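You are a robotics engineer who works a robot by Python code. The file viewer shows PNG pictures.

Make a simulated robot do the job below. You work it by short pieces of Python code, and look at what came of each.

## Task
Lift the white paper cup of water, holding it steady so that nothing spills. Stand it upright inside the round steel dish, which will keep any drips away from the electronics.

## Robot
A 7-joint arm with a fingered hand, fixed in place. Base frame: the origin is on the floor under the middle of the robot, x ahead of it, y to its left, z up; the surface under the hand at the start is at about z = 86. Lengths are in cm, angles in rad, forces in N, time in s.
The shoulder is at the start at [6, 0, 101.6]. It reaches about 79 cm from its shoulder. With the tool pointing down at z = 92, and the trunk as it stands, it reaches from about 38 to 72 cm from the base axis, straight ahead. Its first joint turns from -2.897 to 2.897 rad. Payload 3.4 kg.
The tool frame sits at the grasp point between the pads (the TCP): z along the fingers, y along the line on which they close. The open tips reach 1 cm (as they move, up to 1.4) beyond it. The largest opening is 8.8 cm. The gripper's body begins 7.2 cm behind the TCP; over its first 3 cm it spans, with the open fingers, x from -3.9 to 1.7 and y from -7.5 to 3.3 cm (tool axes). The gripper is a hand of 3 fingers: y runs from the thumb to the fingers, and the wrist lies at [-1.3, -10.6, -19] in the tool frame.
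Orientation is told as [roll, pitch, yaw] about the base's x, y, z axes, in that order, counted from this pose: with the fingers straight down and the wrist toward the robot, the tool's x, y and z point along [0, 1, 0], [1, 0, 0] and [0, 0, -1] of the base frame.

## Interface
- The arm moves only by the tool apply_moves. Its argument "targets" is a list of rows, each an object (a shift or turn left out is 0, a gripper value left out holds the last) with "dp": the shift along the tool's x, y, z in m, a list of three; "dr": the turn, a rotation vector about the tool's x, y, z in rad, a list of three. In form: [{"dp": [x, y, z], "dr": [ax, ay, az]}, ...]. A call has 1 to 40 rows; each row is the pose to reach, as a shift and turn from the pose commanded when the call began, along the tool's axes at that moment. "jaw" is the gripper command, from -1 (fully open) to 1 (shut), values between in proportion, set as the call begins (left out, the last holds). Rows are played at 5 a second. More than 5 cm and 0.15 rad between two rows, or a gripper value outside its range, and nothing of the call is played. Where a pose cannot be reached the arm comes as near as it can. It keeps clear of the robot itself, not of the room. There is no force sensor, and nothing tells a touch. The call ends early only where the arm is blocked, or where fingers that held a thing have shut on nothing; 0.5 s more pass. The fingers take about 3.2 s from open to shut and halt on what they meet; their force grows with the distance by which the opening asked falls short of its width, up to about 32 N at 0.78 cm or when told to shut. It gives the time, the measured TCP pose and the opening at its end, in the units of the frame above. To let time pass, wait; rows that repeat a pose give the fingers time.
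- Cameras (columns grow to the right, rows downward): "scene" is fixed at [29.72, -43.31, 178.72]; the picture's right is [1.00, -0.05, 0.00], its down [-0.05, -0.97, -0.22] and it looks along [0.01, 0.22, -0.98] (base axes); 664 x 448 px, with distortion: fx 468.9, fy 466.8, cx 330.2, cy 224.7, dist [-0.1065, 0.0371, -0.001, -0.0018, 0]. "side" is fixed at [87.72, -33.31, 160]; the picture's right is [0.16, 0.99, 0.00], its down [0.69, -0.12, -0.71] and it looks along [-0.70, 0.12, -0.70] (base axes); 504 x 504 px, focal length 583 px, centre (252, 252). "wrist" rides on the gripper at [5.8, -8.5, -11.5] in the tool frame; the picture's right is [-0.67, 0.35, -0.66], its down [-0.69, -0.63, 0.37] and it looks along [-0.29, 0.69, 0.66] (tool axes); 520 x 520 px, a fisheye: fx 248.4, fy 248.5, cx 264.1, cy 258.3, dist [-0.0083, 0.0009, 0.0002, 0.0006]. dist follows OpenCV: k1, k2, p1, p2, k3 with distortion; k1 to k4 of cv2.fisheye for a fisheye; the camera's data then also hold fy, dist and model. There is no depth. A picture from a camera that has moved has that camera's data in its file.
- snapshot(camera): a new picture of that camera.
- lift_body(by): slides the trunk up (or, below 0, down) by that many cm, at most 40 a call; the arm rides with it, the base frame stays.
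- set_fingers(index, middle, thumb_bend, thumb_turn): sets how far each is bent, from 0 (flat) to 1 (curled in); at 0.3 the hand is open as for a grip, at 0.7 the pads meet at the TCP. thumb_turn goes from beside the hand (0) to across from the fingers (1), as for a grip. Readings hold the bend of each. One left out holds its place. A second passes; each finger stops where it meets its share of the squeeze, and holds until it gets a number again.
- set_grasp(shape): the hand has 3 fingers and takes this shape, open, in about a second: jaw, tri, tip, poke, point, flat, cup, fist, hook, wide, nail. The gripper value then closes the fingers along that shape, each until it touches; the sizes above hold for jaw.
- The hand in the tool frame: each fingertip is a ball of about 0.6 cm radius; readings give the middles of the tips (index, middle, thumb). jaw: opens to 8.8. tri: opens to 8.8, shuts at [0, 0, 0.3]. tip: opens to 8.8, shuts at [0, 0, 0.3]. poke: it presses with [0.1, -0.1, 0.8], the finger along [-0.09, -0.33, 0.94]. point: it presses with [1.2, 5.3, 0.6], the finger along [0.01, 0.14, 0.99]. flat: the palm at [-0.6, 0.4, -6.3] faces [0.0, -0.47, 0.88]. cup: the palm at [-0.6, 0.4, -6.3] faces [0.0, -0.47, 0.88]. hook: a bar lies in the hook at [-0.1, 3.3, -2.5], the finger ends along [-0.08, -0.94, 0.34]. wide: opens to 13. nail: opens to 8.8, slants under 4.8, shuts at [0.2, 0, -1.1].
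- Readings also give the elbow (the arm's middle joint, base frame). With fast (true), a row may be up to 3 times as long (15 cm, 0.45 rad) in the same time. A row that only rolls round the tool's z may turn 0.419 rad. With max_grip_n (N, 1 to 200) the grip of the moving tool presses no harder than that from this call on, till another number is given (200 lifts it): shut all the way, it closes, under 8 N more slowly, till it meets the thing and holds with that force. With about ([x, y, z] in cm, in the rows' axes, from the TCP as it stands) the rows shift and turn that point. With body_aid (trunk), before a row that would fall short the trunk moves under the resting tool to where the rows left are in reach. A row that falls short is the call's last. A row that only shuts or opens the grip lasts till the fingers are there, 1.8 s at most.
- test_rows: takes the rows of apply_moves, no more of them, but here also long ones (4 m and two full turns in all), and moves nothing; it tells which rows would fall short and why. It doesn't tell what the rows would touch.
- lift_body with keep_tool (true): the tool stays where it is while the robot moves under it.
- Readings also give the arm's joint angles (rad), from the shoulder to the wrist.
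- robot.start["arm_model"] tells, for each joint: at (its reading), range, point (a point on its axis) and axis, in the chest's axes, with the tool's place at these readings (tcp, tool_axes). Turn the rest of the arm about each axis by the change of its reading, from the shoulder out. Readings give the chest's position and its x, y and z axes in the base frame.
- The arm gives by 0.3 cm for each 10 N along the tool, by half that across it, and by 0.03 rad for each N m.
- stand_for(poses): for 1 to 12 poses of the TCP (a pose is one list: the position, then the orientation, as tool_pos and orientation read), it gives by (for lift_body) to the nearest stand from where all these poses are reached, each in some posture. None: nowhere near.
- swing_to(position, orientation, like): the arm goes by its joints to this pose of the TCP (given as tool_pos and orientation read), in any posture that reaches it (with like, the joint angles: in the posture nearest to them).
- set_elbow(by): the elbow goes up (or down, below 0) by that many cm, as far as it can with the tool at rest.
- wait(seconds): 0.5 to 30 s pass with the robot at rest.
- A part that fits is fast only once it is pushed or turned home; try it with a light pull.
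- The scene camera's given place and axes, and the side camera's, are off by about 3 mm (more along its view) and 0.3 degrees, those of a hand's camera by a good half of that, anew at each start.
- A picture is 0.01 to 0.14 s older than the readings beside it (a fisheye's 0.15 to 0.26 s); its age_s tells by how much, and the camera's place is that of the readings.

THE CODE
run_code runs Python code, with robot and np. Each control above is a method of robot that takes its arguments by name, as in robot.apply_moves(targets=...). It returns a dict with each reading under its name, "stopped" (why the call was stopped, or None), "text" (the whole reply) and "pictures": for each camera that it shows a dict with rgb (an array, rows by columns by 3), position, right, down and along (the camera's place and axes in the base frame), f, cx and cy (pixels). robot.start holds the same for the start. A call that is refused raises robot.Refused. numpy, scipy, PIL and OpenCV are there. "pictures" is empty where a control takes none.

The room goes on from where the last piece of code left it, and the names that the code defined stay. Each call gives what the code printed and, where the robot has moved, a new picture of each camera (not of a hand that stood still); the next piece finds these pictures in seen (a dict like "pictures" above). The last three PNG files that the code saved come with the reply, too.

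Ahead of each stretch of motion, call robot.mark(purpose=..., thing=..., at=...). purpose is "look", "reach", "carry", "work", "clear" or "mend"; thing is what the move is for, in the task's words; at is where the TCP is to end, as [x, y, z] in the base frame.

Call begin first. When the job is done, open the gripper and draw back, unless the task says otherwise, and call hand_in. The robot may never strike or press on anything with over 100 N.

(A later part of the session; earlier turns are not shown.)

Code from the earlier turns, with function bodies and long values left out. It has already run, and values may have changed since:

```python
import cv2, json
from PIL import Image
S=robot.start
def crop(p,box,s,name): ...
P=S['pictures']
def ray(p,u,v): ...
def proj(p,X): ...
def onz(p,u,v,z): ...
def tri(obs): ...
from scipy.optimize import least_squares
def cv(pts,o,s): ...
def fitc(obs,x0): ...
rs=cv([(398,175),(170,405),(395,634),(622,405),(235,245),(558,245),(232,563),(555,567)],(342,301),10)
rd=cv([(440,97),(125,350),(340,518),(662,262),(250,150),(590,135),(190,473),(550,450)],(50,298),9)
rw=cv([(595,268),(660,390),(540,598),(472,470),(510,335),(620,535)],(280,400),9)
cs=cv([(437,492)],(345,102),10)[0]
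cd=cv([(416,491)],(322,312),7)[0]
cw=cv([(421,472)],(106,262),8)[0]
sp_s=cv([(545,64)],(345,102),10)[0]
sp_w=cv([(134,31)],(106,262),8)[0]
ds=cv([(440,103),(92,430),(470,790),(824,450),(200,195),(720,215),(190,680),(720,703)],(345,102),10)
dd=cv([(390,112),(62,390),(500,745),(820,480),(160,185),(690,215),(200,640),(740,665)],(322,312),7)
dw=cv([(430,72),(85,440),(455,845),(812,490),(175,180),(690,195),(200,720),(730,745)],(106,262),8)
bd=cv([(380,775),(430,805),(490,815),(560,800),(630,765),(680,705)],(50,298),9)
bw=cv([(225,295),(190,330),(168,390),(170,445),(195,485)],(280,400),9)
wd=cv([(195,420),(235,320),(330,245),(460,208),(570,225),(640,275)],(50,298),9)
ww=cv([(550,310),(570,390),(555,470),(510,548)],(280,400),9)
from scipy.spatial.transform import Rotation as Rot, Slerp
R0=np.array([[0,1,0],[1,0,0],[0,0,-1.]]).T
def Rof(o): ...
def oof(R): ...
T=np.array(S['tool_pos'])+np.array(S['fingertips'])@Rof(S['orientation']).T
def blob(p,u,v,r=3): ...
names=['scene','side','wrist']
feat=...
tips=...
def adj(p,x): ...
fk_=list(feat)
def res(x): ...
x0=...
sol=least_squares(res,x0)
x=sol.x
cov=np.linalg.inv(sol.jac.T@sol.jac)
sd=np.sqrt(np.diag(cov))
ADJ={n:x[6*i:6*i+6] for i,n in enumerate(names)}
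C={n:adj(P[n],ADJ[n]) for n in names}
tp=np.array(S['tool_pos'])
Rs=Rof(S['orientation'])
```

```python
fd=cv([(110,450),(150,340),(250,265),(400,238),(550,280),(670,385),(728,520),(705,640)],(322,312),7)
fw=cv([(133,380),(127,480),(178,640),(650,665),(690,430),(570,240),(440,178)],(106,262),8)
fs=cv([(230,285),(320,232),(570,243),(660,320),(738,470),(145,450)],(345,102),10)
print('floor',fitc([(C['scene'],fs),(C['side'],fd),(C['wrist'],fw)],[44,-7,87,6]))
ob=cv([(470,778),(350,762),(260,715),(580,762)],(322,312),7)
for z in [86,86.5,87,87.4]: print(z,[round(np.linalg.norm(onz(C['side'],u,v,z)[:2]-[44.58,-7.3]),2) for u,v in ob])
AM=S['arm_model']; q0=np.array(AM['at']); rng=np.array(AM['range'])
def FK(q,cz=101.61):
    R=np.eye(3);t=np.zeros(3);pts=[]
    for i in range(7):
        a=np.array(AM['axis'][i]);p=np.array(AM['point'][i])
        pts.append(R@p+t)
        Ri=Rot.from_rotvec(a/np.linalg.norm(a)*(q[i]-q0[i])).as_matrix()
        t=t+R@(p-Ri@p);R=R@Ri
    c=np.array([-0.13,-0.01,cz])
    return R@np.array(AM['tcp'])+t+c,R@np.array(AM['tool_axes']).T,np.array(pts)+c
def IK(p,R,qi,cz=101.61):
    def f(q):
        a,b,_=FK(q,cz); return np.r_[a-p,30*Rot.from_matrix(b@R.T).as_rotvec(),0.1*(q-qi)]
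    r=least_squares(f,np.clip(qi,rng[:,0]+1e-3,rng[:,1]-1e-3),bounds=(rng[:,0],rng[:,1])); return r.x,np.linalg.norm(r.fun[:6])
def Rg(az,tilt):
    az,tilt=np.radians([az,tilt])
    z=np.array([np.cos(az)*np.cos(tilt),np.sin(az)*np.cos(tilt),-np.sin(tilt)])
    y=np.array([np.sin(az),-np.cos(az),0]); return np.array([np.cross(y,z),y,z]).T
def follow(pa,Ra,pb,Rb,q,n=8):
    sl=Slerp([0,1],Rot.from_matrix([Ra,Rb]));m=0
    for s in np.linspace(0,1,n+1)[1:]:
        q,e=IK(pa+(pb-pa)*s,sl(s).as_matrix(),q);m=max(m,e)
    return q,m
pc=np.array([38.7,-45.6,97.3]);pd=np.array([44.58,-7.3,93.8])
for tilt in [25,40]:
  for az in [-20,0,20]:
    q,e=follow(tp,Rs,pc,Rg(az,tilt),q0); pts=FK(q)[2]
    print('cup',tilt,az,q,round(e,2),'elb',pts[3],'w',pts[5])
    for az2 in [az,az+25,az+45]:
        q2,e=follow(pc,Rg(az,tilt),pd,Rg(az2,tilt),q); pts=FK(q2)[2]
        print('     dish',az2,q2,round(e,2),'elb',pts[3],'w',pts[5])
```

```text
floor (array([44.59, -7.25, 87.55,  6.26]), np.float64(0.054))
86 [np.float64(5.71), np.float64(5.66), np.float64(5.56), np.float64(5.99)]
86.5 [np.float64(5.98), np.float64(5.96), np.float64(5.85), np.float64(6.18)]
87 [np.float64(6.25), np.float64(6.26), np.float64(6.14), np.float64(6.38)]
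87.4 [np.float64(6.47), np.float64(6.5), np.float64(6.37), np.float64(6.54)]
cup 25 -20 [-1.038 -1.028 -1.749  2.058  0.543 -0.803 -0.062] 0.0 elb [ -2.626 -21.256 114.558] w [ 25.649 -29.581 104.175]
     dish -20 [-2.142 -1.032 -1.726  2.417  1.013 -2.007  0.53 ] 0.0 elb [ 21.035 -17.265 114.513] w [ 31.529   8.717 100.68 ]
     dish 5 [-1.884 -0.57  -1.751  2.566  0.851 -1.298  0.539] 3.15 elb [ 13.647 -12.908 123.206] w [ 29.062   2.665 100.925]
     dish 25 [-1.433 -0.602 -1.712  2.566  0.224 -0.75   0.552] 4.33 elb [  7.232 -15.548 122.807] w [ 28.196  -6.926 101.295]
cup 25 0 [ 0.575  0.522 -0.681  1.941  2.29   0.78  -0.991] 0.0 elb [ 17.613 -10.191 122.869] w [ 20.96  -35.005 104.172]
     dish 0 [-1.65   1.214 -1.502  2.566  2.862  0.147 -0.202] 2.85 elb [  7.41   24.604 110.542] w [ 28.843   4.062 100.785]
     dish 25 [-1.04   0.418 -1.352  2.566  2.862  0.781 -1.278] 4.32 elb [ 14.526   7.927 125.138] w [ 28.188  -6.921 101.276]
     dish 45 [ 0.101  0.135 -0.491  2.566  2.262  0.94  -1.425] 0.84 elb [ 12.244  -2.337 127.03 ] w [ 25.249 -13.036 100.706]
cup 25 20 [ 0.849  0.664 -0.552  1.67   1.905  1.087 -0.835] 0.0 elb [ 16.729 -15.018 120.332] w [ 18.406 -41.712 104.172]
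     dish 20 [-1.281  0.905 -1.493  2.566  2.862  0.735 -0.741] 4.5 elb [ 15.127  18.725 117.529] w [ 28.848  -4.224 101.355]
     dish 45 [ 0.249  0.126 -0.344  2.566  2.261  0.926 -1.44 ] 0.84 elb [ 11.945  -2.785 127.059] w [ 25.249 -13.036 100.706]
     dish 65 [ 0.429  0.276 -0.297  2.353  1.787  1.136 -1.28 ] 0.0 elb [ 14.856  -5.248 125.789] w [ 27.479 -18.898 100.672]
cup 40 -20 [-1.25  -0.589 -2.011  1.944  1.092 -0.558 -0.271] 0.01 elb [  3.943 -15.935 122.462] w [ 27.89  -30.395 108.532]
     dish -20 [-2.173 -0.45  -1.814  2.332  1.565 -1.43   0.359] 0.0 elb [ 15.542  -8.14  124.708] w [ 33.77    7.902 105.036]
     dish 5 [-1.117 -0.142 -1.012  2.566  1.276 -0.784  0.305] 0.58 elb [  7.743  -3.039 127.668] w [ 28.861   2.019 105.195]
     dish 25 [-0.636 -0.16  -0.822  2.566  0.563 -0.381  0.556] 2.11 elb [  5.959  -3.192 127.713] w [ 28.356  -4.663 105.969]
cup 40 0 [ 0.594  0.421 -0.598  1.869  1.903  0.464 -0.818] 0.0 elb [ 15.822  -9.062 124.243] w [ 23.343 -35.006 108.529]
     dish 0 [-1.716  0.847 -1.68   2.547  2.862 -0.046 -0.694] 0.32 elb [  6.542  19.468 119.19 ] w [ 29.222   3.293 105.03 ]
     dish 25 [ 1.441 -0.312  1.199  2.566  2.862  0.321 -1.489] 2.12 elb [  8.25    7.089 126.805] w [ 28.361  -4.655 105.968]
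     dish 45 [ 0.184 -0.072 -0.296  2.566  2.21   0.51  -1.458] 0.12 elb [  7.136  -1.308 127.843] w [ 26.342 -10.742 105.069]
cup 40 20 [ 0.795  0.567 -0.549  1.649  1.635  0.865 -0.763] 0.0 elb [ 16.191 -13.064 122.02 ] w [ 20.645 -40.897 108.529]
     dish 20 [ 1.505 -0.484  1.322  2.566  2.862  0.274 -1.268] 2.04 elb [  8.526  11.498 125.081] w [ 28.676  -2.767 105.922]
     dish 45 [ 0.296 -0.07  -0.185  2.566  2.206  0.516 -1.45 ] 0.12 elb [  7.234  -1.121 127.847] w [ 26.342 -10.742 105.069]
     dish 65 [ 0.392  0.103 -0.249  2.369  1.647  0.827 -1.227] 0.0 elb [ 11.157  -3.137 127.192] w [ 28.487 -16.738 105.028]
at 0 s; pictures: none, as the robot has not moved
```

```python
CUP=np.array([38.68,-45.62]); ZB=90.88; ZR=99.95; DISH=np.array([44.58,-7.28]); ZF=87.45
TILT=22; AZ1=15; AZ2=60
R1=Rg(AZ1,TILT); R2=Rg(AZ2,TILT)
G=np.r_[CUP,ZB+5.7]+0.4*R1[:,2]-0.1*R1[:,1]
PRE=G-8*R1[:,2]
cmd=[tp.copy(),Rs.copy()]
def ease(n):
    t=np.linspace(0,1,n+1)[1:]; return (1-np.cos(np.pi*t))/2
def mj(n):
    t=np.linspace(0,1,n+1)[1:]; return 10*t**3-15*t**4+6*t**5
def bez(cp,s):
    cp=[np.array(c,float) for c in cp]
    while len(cp)>1: cp=[a+(b-a)*s for a,b in zip(cp[:-1],cp[1:])]
    return cp[0]
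def rows(path):
    p0,Rc=cmd
    return [{'dp':((p-p0)@Rc/100).tolist(),'dr':Rot.from_matrix(Rc.T@R).as_rotvec().tolist()} for p,R in path]
def steps(path):
    a=[tuple(cmd)]+list(path)
    return max(np.linalg.norm(x[0]-y[0]) for x,y in zip(a,a[1:])),max(Rot.from_matrix(x[1].T@y[1]).magnitude() for x,y in zip(a,a[1:]))
def go(path,**k):
    r=robot.apply_moves(targets=rows(path),**k)
    cmd[0],cmd[1]=path[-1][0].copy(),path[-1][1].copy()
    print(r['text']); print('aim',cmd[0],oof(cmd[1])); return r
sl=Slerp([0,1],Rot.from_matrix([Rs,R1]))
path1=[(bez([tp,[37,-24,114],PRE-5*R1[:,2]+[0,2,3],PRE],s),sl(s).as_matrix()) for s in ease(20)]
print(G,PRE,steps(path1))
hp=np.array(S['fingertips']+[[0,-4.3,-1.5],[-0.9,5.3,-3.5],[-3.9,0,-8]])
q=q0
for p,R in path1:
    q,e=IK(p,R,q); W=p+hp@R.T
    d=np.hypot(np.clip(np.linalg.norm(W[:,:2]-CUP,axis=1)-3.9,0,None),np.clip(W[:,2]-ZR,0,None)).min()
    print(p,q,round(e,2),round(d,1),FK(q)[2][5])
print(robot.test_rows(targets=rows(path1+[(G,R1),(G+[0,0,5],R1),(np.r_[DISH,100],R2),(np.r_[DISH,93],R2)]))['text'])
# thumb shape from the wrist picture
for nm,uv,xx in [('tMCP',(415,690),0.4),('tBase',(800,400),0.8)]:
    d=ray(C['wrist'],*cv([uv],(190,200),5)[0])@Rs; o=(C['wrist']['position']-tp)@Rs
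    print(nm,o+d*(xx-o[0])/d[0])
```

```text
[ 39.012 -45.427  96.43 ] [ 31.848 -47.347  99.427] (np.float64(4.292539261458569), 0.13342926078944997)
[ 39.954  -7.403 114.676] [ 0.274 -0.351 -0.059  1.826  0.209  1.054 -0.373] 0.0 36.8 [ 29.282  -8.733 133.611]
[ 39.777  -8.341 114.623] [ 0.281 -0.356 -0.088  1.837  0.231  1.044 -0.389] 0.0 35.8 [ 28.81   -9.791 133.38 ]
[ 39.462  -9.9   114.499] [ 0.291 -0.361 -0.136  1.852  0.266  1.028 -0.418] 0.0 34.2 [ 28.011 -11.526 132.95 ]
[ 38.985 -12.065 114.258] [ 0.304 -0.363 -0.204  1.872  0.317  1.007 -0.46 ] 0.0 32.0 [ 26.876 -13.888 132.265]
[ 38.327 -14.796 113.851] [ 0.317 -0.356 -0.293  1.89   0.385  0.987 -0.518] 0.0 29.1 [ 25.41  -16.795 131.268]
[ 37.487 -18.024 113.236] [ 0.331 -0.333 -0.401  1.903  0.476  0.97  -0.593] 0.0 25.6 [ 23.644 -20.131 129.914]
[ 36.486 -21.643 112.392] [ 0.344 -0.286 -0.525  1.905  0.596  0.967 -0.687] 0.0 21.8 [ 21.644 -23.742 128.187]
[ 35.374 -25.506 111.319] [ 0.367 -0.203 -0.654  1.893  0.755  0.99  -0.798] 0.0 17.8 [ 19.508 -27.443 126.107]
[ 34.223 -29.441 110.047] [ 0.424 -0.075 -0.76   1.865  0.953  1.053 -0.909] 0.0 13.8 [ 17.363 -31.039 123.734]
[ 33.121 -33.26  108.627] [ 0.527  0.082 -0.81   1.824  1.156  1.144 -0.986] 0.0 10.3 [ 15.349 -34.337 121.163]
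[ 32.156 -36.783 107.131] [ 0.644  0.233 -0.813  1.778  1.329  1.226 -1.01 ] 0.0 7.6 [ 13.595 -37.172 118.512]
[ 31.404 -39.86  105.636] [ 0.746  0.359 -0.792  1.734  1.466  1.278 -0.995] 0.0 5.8 [ 12.207 -39.429 115.906]
[ 30.913 -42.387 104.216] [ 0.822  0.456 -0.765  1.7    1.576  1.3   -0.961] 0.0 4.4 [ 11.244 -41.053 113.463]
[ 30.695 -44.321 102.934] [ 0.873  0.526 -0.738  1.681  1.665  1.3   -0.921] 0.0 3.9 [ 10.709 -42.06  111.278]
[ 30.723 -45.682 101.835] [ 0.902  0.572 -0.714  1.677  1.738  1.285 -0.885] 0.0 4.1 [ 10.555 -42.528 109.417]
[ 30.933 -46.547 100.943] [ 0.915  0.6   -0.694  1.686  1.798  1.263 -0.855] 0.0 4.2 [ 10.686 -42.586 107.913]
[ 31.238 -47.027 100.264] [ 0.918  0.614 -0.677  1.703  1.846  1.24  -0.834] 0.0 4.3 [ 10.98  -42.394 106.77 ]
[ 31.544 -47.25   99.793] [ 0.915  0.62  -0.665  1.72   1.882  1.22  -0.821] 0.0 4.3 [ 11.307 -42.112 105.977]
[ 31.767 -47.33   99.518] [ 0.912  0.622 -0.657  1.732  1.904  1.206 -0.814] 0.0 4.3 [ 11.554 -41.881 105.513]
[ 31.848 -47.347  99.427] [ 0.911  0.622 -0.655  1.737  1.912  1.201 -0.811] 0.0 4.3 [ 11.646 -41.792 105.361]
every row is in reach
fingertips at the last pose, as now bent (base frame): [[49.1, -9.5, 93.4], [49.0, -10.0, 92.0], [40.4, -4.8, 92.9]]
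tMCP [ 0.4   -3.624 -4.128]
tBase [ 0.8   -2.167 -7.831]
at 0 s; pictures: scene, wrist, side
```

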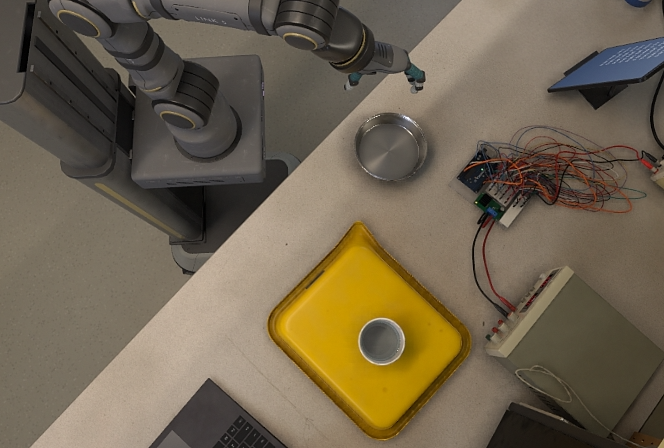

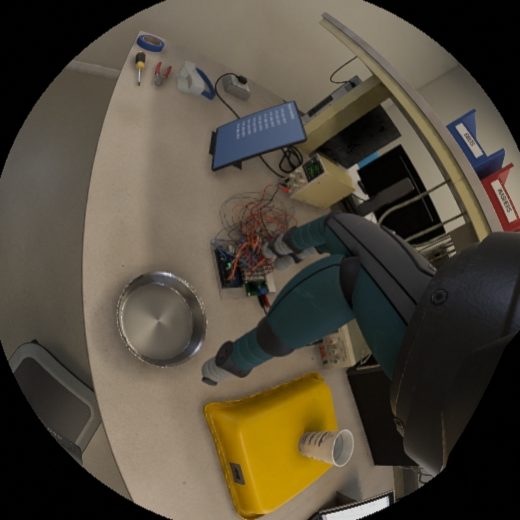

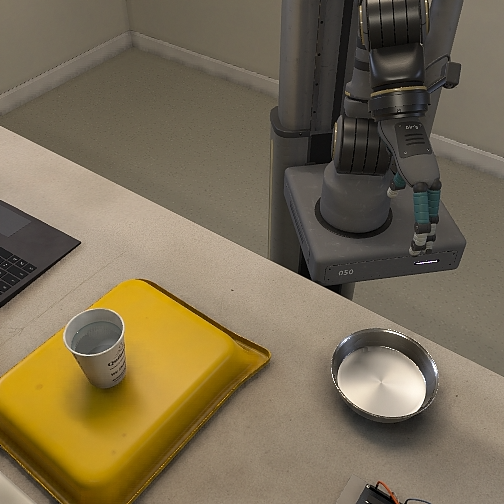

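```python
robot.mark(purpose="reach",thing="white paper cup of water",at=G.tolist())
r=go(path1)
```

```text
t: 4.5
tool_pos: [31.62, -47.49, 99.39]
orientation: [1.188, -0.004, -1.309]
grip_width: 8.77
shape: jaw
bend: [0.3, 0.3, 0.3, 0.97]
fingertips: [[0.59, 4.92, 0.15], [-0.96, 5.03, 0.27], [0.1, -4.95, 0.15]]
joint angles: [0.859, 0.654, -0.73, 1.733, 1.946, 1.239, -0.799]
elbow: [15.87, -15.19, 120.8]
joints allow a turn about the tool's z of: [1.92, -1.745]
trunk travel left (down, up): [-48.9, 10.1]
chest position: [-0.08, -0.0, 101.72]
chest axes: [[1.0, 0.0, 0.0006], [0.0, 1.0, 0.0002], [-0.0006, -0.0002, 1.0]]
aim [ 31.848 -47.347  99.427] [ 1.187  0.    -1.309]
at 4 s; pictures: scene, wrist, side
```

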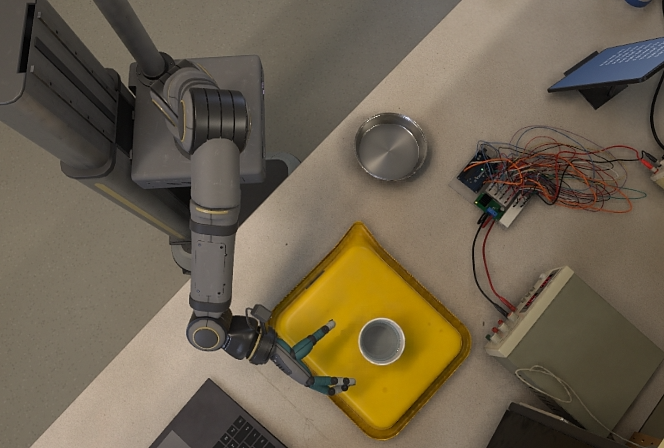

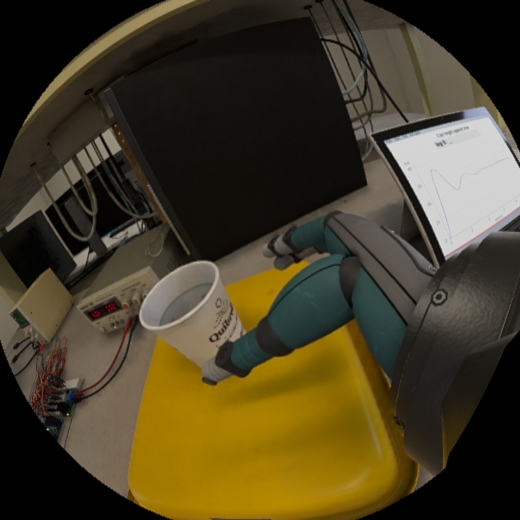

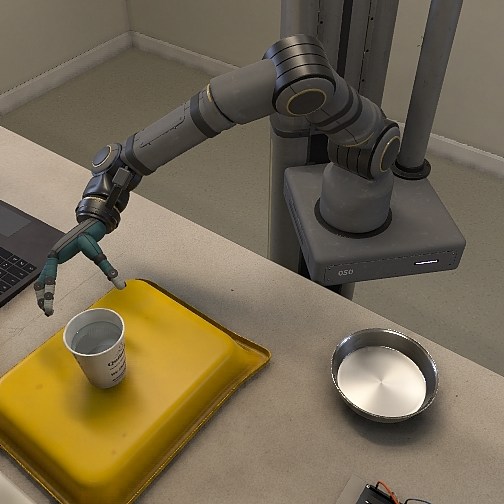

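```python
def circ(c,z,rad,n=48):
    a=np.linspace(0,2*np.pi,n,endpoint=False); return np.c_[c[0]+rad*np.cos(a),c[1]+rad*np.sin(a),np.full(n,z)]
def over(p,box,s,name,sets):
    im=np.array(Image.fromarray(np.asarray(p['rgb']).astype(np.uint8)).crop(box).resize(((box[2]-box[0])*s,(box[3]-box[1])*s),Image.BICUBIC))
    for X,col in sets:
        for u,v in (proj(p,X)+0.5-box[:2])*s: cv2.circle(im,(int(u),int(v)),2,col,-1)
    Image.fromarray(im).save(name)
def cams(): return {n:(adj(seen[n],ADJ[n]) if n!='wrist' else seen[n]) for n in seen}
def tipsW(r): return np.array(r['tool_pos'])+np.array(r['fingertips'])@Rof(r['orientation']).T
K=cams()
sets=[(circ(CUP,ZR,3.77),(255,0,0)),(circ(CUP,ZB,2.68),(0,0,255)),(tipsW(r),(0,255,0))]
over(K['scene'],(270,290,420,410),6,'a.png',sets)
over(K['side'],(20,220,170,400),5,'b.png',sets)
over(K['wrist'],(125,210,325,410),5,'c.png',sets)
```

```text
at 4 s; pictures: a.png, b.png, c.png
```

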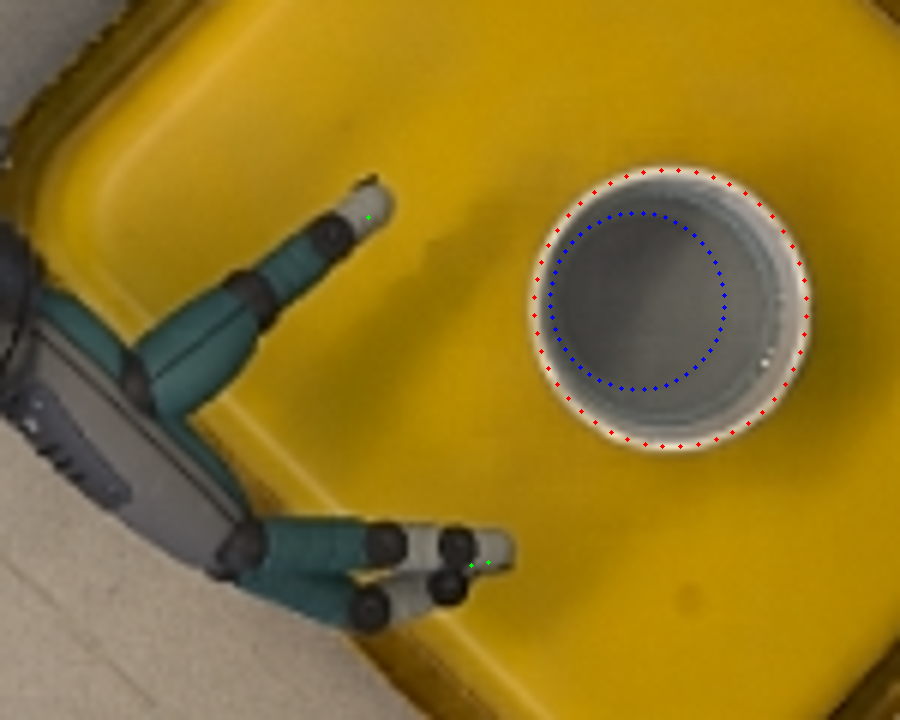

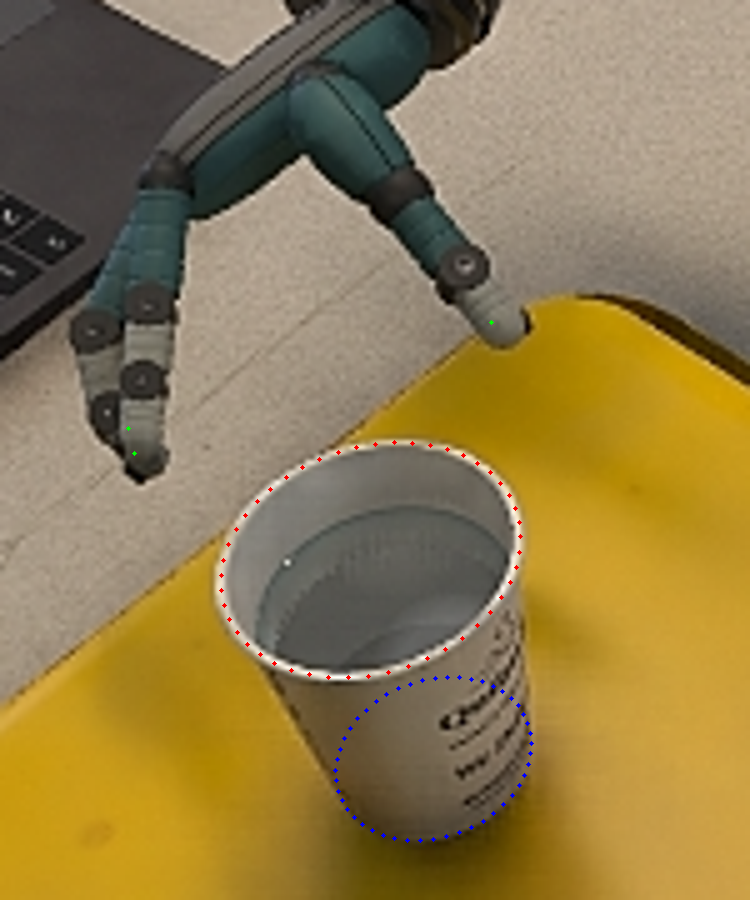

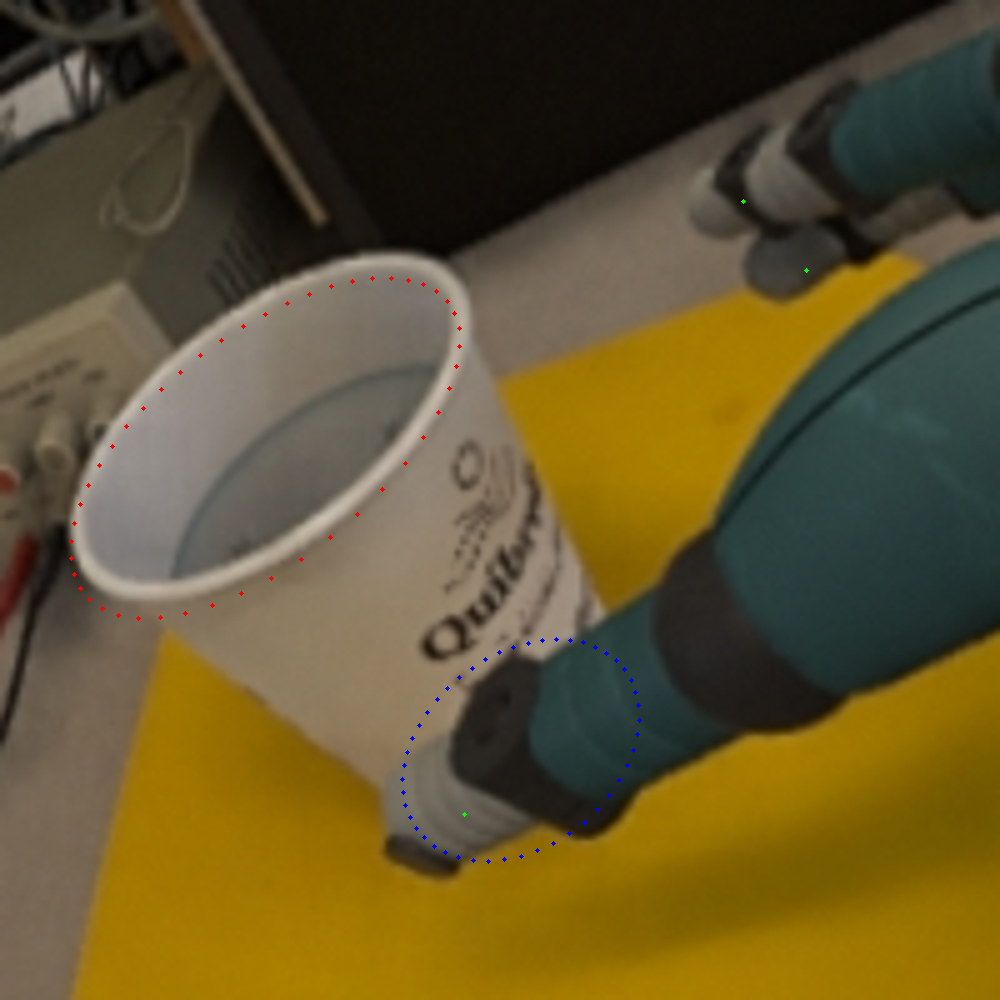

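```python
Rn=Rof(r['orientation']); pn=np.array(r['tool_pos'])
print('tool from wrist cam',K['wrist']['position']-Rn@[5.8,-8.5,-11.5], 'start',P['wrist']['position']-Rs@[5.8,-8.5,-11.5])
sn=robot.snapshot(camera='wrist'); print(sn['text'])
w2=cv([(390,260),(462,310),(420,425),(320,525),(150,591),(79,525),(130,410),(250,310)],(125,210),5)
f=lambda x:[np.linalg.norm(onz(K['wrist'],u,v,x[2])[:2]-x[:2])-3.77 for u,v in w2]
s_=least_squares(f,[38.7,-45.6,100]); print('rim by wrist',s_.x,np.std(s_.fun))
print(fitc([(K['wrist'],w2),(C['scene'],rs),(C['side'],rd)],[38,-45,100,4]))
for nm,a,b in [('ttip',(367,205),(500,322)),('tIP',(333,238),(462,275)),('tMCP',(252,298),(402,197)),('itip',(492,550),(143,450)),('iDIP',(456,547),(143,385)),('iPIP',(385,544),(149,308)),('mDIP',(447,587),(110,418)),('mPIP',(370,608),(95,335))]:
    X,e=tri([(K['scene'],*cv([a],(270,290),6)[0]),(K['side'],*cv([b],(20,220),5)[0])]); print(nm,X,(X-cmd[0])@cmd[1],e)
```

```text
tool from wrist cam [ 31.742 -47.397  99.458] start [ 39.938  -7.128 114.756]
taken
rim by wrist [ 38.894 -45.967 100.037] 0.035236341381523796
(array([ 38.71, -45.74, 100.13,   3.74]), np.float64(0.105))
ttip [ 30.484 -42.377  99.393] [-0.043 -5.153 -0.015] [array([0.1, 0.3]), array([ 0.3, -0.1])]
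tIP [ 29.498 -43.245 100.425] [ 0.473 -4.571 -1.493] [array([0.1, 0.4]), array([ 0.4, -0.1])]
tMCP [ 27.241 -44.731 101.507] [ 0.515 -3.72  -4.277] [array([0.1, 0.4]), array([ 0.4, -0.1])]
itip [ 33.389 -51.927  99.166] [-0.128  4.823  0.379] [array([0. , 0.1]), array([ 0.1, -0.1])]
iDIP [ 32.366 -51.649 100.609] [ 0.867  4.29  -1.011] [array([0.1, 0.2]), array([ 0.2, -0.1])]
iPIP [ 30.462 -51.386 101.565] [ 1.089  3.543 -3.011] [array([0.1, 0.3]), array([ 0.4, -0.1])]
mDIP [ 32.105 -52.867  99.187] [-0.665  5.398 -1.004] [array([0.1, 0.2]), array([ 0.3, -0.1])]
mPIP [ 29.974 -53.177 100.266] [-0.465  5.146 -3.392] [array([0.1, 0.3]), array([ 0.3, -0.1])]
at 4 s; pictures: none, as the robot has not moved
```

```python
CUP=np.array([38.75,-45.76])
G=np.r_[CUP,ZB+5.9]+0.25*R1[:,2]+0.03*R1[:,1]
robot.mark(purpose="reach",thing="white paper cup of water",at=G.tolist())
a=cmd[0].copy()
r=go([(a+(G-a)*s,R1) for s in ease(8)])
```

```text
t: 6.7
tool_pos: [39.01, -46.07, 96.72]
orientation: [1.188, -0.004, -1.309]
grip_width: 8.77
shape: jaw
bend: [0.3, 0.3, 0.3, 0.97]
fingertips: [[0.59, 4.92, 0.15], [-0.96, 5.03, 0.27], [0.1, -4.95, 0.15]]
joint angles: [0.75, 0.693, -0.641, 1.735, 2.077, 1.091, -0.864]
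elbow: [18.43, -14.58, 119.71]
joints allow a turn about the tool's z of: [1.92, -1.745]
trunk travel left (down, up): [-48.9, 10.1]
chest position: [-0.07, -0.0, 101.72]
chest axes: [[1.0, 0.0, 0.0005], [0.0, 1.0, 0.0002], [-0.0005, -0.0002, 1.0]]
aim [ 38.982 -45.729  96.686] [ 1.187 -0.    -1.309]
at 7 s; pictures: scene, wrist, side
```

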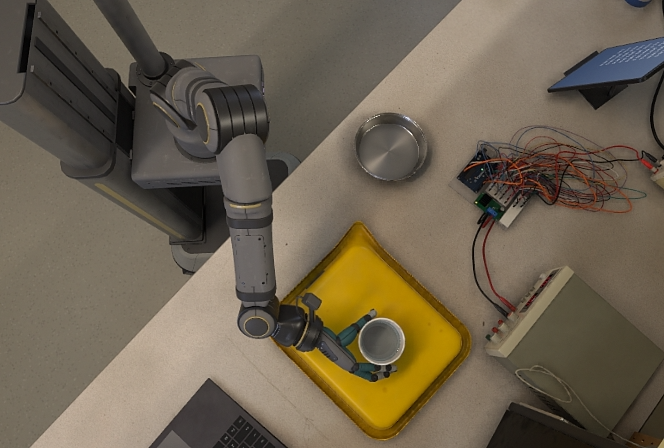

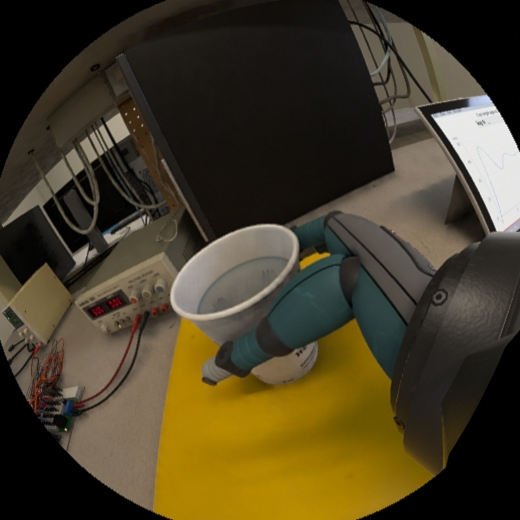

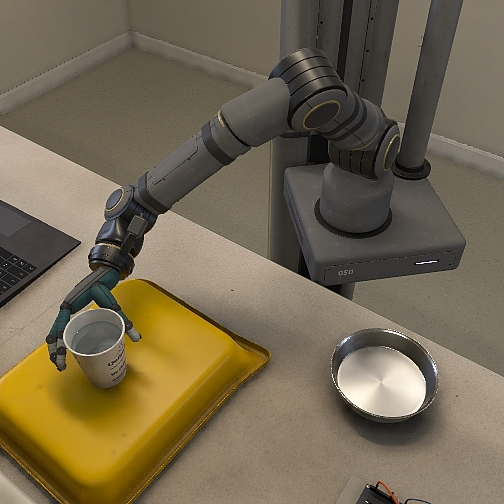

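```python
K=cams()
sets=[(circ([38.68,-45.62],ZR,3.77),(255,0,0)),(circ([38.68,-45.62],ZB,2.68),(0,0,255)),(tipsW(r),(0,255,0))]
over(K['scene'],(300,290,420,400),8,'a.png',sets)
over(K['side'],(30,270,170,400),7,'b.png',sets)
over(K['wrist'],(150,210,370,430),4,'c.png',sets)
```

```text
at 7 s; pictures: a.png, b.png, c.png
```

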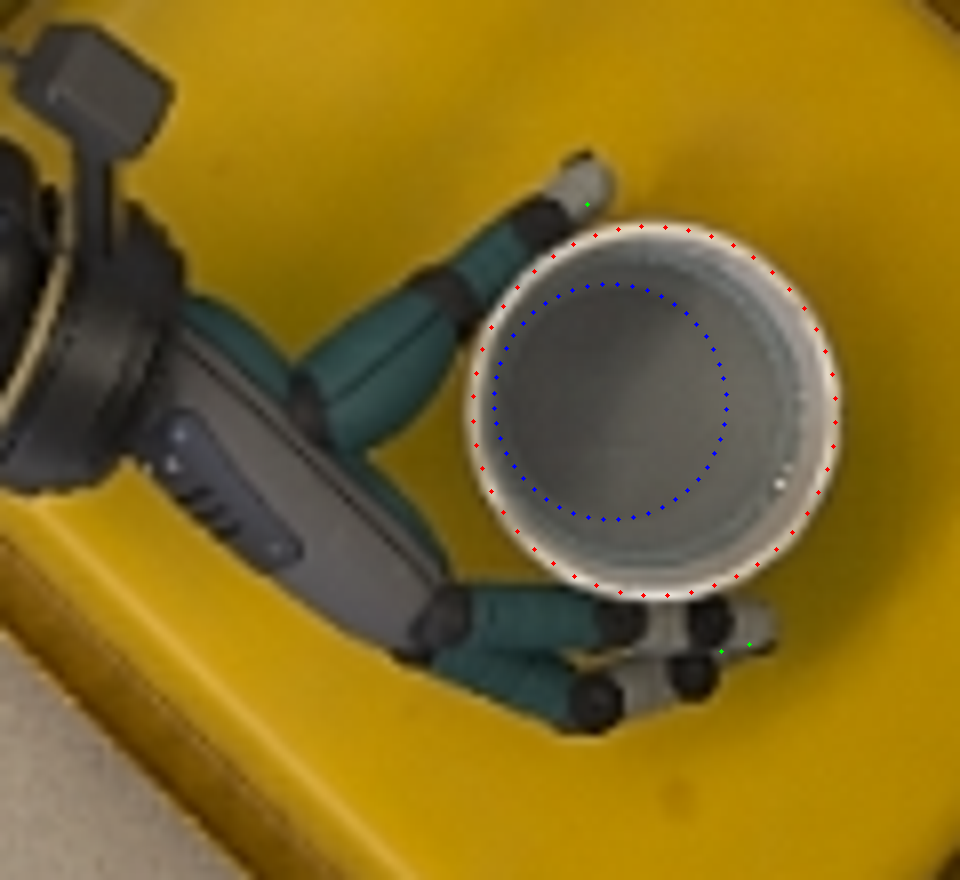

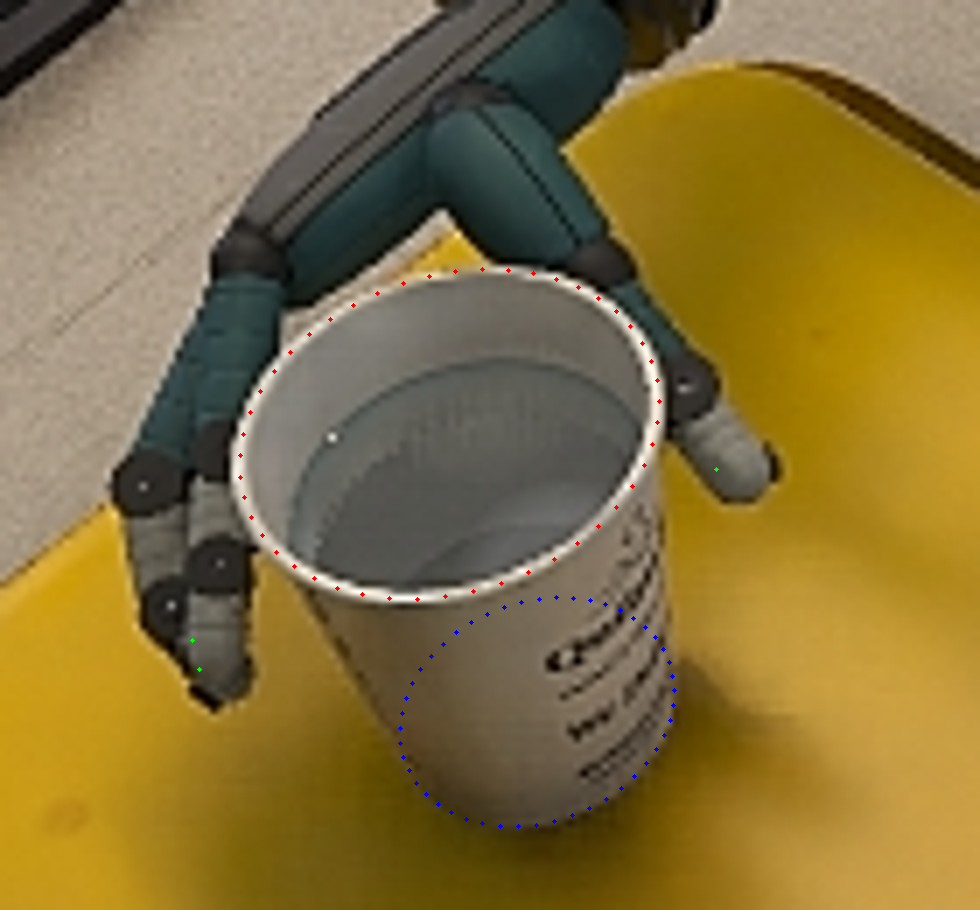

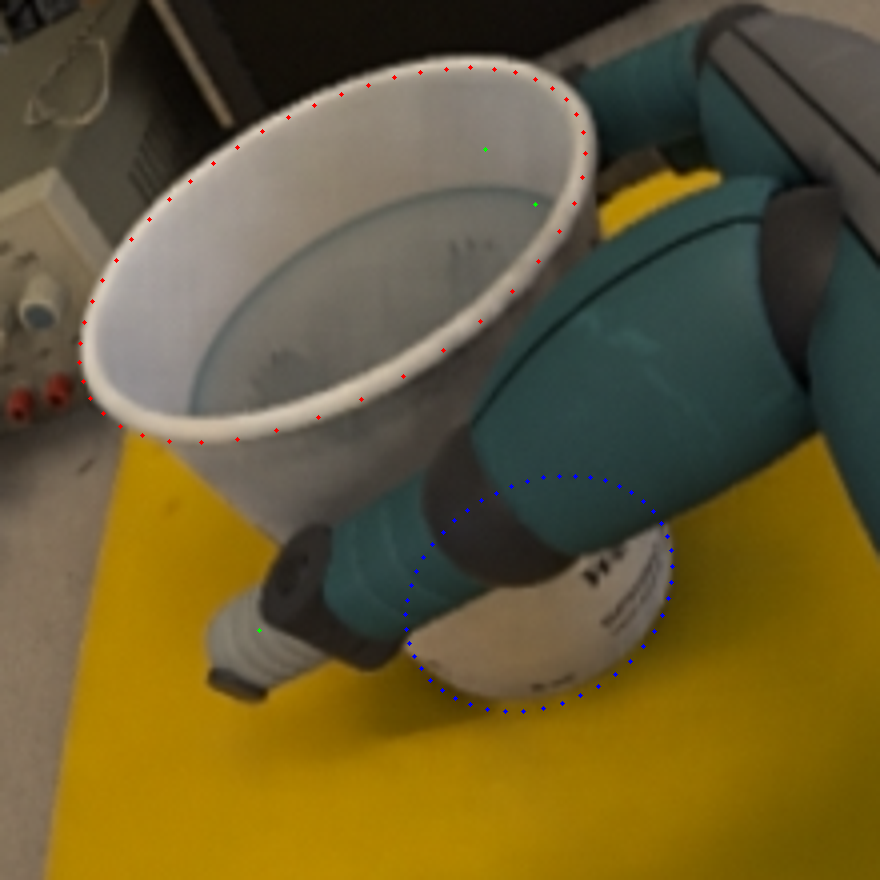

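```python
Kopen=K
r=go([(G,R1)],jaw=1,max_grip_n=6)
```

```text
t: 8.4
tool_pos: [39.01, -46.04, 96.73]
orientation: [1.188, -0.004, -1.309]
grip_width: 6.06
shape: jaw
bend: [0.44, 0.44, 0.41, 0.99]
fingertips: [[0.57, 3.53, 0.3], [-0.98, 3.43, 0.34], [0.07, -3.81, 0.29]]
joint angles: [0.75, 0.693, -0.641, 1.735, 2.077, 1.089, -0.864]
elbow: [18.43, -14.58, 119.71]
joints allow a turn about the tool's z of: [1.92, -1.745]
trunk travel left (down, up): [-48.9, 10.1]
chest position: [-0.07, 0.01, 101.72]
chest axes: [[1.0, 0.0, 0.0005], [0.0, 1.0, 0.0001], [-0.0005, -0.0001, 1.0]]
aim [ 38.982 -45.729  96.686] [ 1.187 -0.    -1.309]
at 8 s; pictures: scene, wrist, side
```

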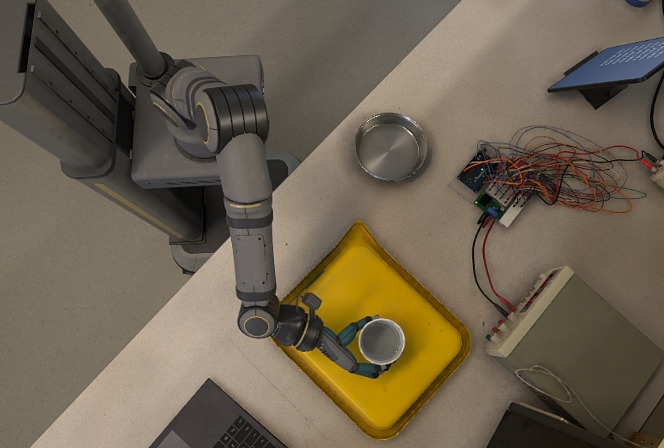

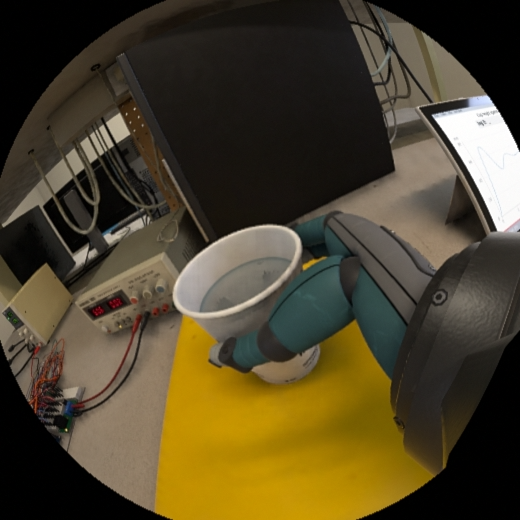

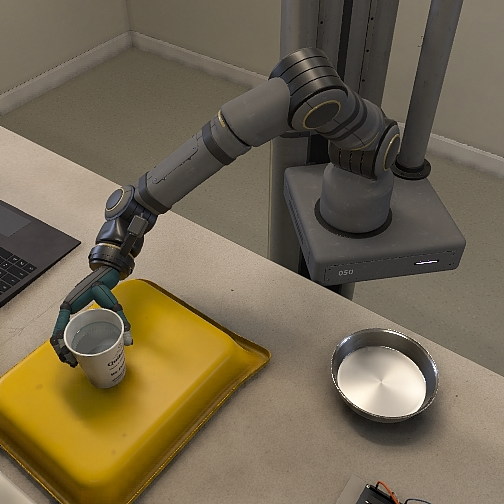

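```python
K=cams()
sets=[(circ([38.68,-45.62],ZR,3.77),(255,0,0)),(circ([38.68,-45.62],ZB,2.68),(0,0,255)),(tipsW(r),(0,255,0))]
over(K['scene'],(300,290,420,400),8,'a.png',sets)
over(K['side'],(30,270,170,400),7,'b.png',sets)
over(K['wrist'],(150,210,370,430),4,'c.png',sets)
```

```text
at 8 s; pictures: a.png, b.png, c.png
```

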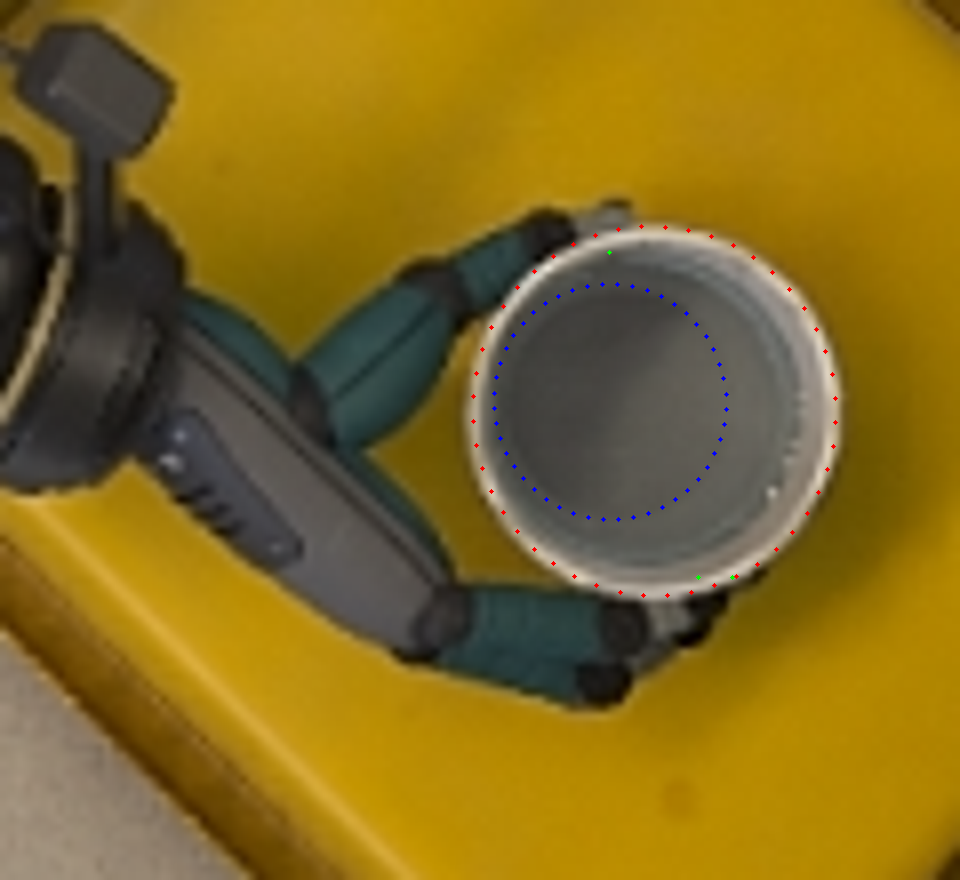

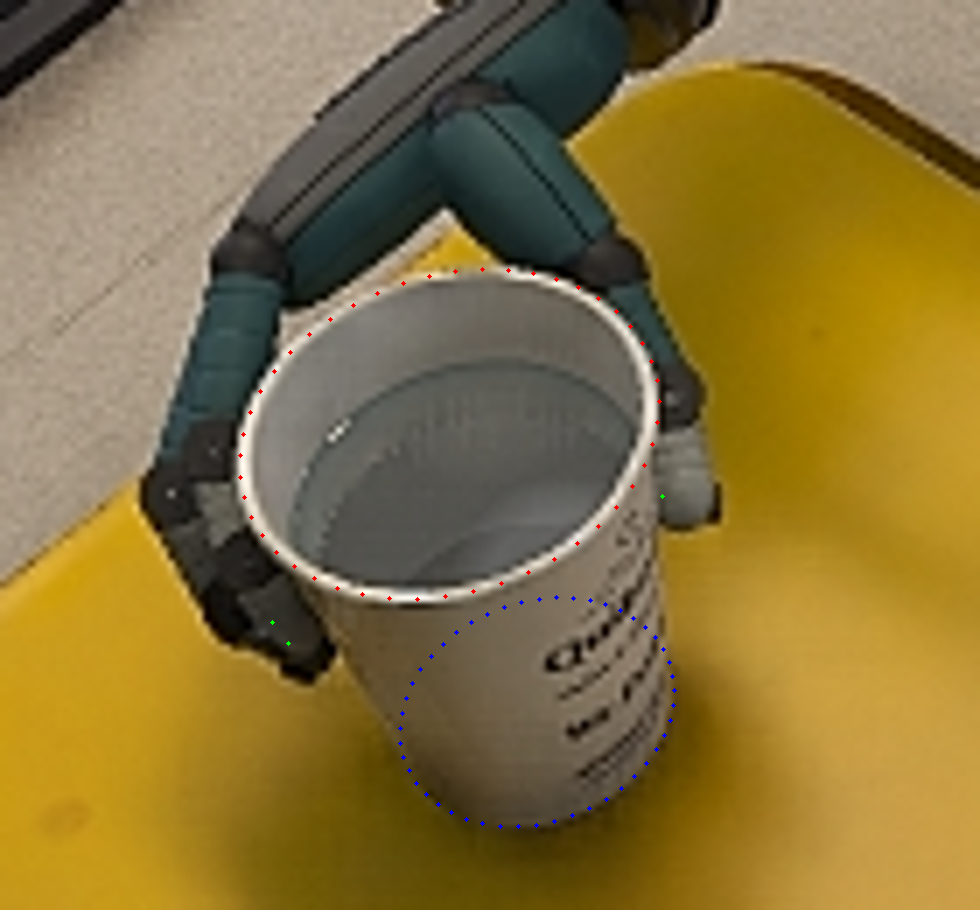

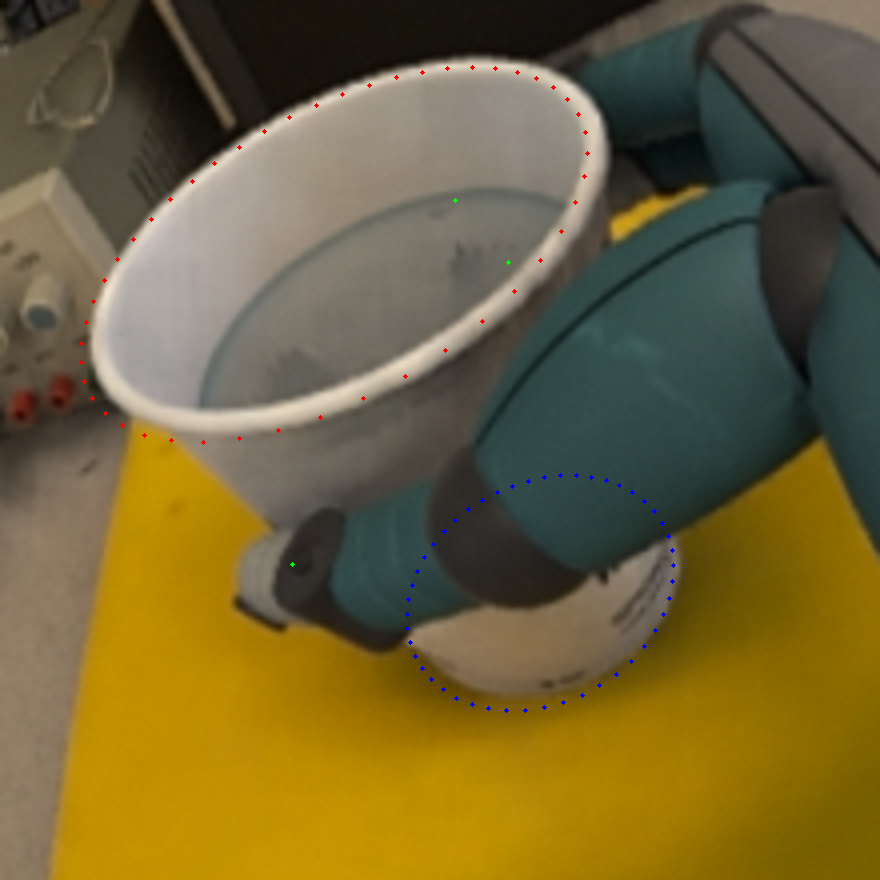

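```python
Kgrip=K; rgrip=r
off=(np.r_[CUP,ZB]-G)@R1   # cup base centre in tool frame
PL=np.r_[DISH,ZF]-R2@off
robot.mark(purpose="carry",thing="white paper cup of water",at=PL.tolist())
r=go([(G+np.array([0,0,3.5])*s,R1) for s in ease(7)])
K=cams()
sets=[(circ([38.68,-45.62],ZR+3.5,3.77),(255,0,0)),(circ([38.68,-45.62],ZB+3.5,2.68),(0,0,255))]
```

```text
t: 10.2
tool_pos: [39.01, -45.95, 100.05]
orientation: [1.188, -0.004, -1.311]
grip_width: 5.56
shape: jaw
bend: [0.46, 0.46, 0.43, 0.99]
fingertips: [[0.39, 3.25, 0.27], [-1.01, 3.21, 0.31], [-0.01, -3.52, 0.31]]
joint angles: [0.73, 0.614, -0.667, 1.723, 1.997, 1.056, -0.778]
elbow: [17.61, -13.08, 121.25]
joints allow a turn about the tool's z of: [1.745, -1.745]
trunk travel left (down, up): [-48.9, 10.1]
chest position: [-0.06, -0.01, 101.72]
chest axes: [[1.0, 0.0, 0.0004], [0.0, 1.0, 0.0003], [-0.0004, -0.0003, 1.0]]
aim [ 38.982 -45.729 100.186] [ 1.187 -0.    -1.309]
at 10 s; pictures: scene, wrist, side
```

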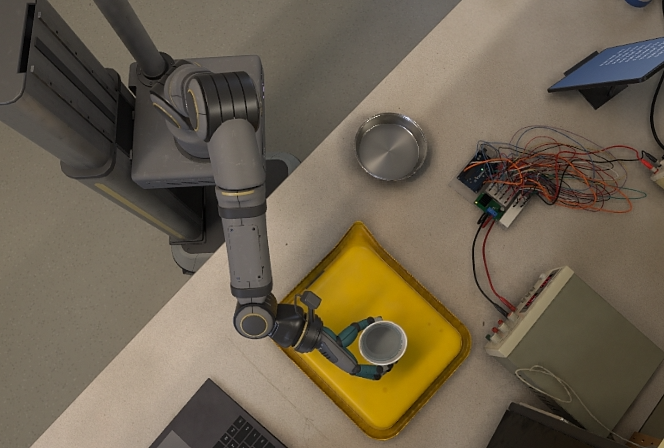

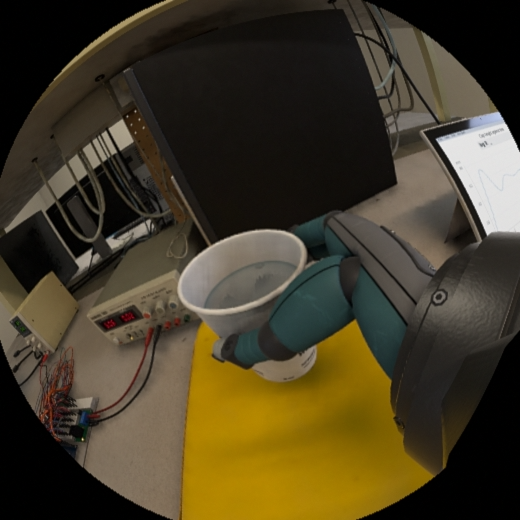

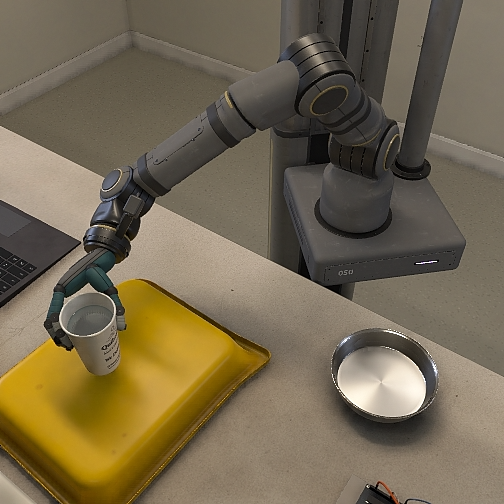

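```python
K=cams()
over(K['scene'],(300,290,420,400),8,'a.png',sets)
over(K['side'],(30,260,170,390),7,'b.png',sets)
over(K['wrist'],(150,210,370,430),4,'c.png',sets)
```

```text
at 10 s; pictures: a.png, b.png, c.png
```

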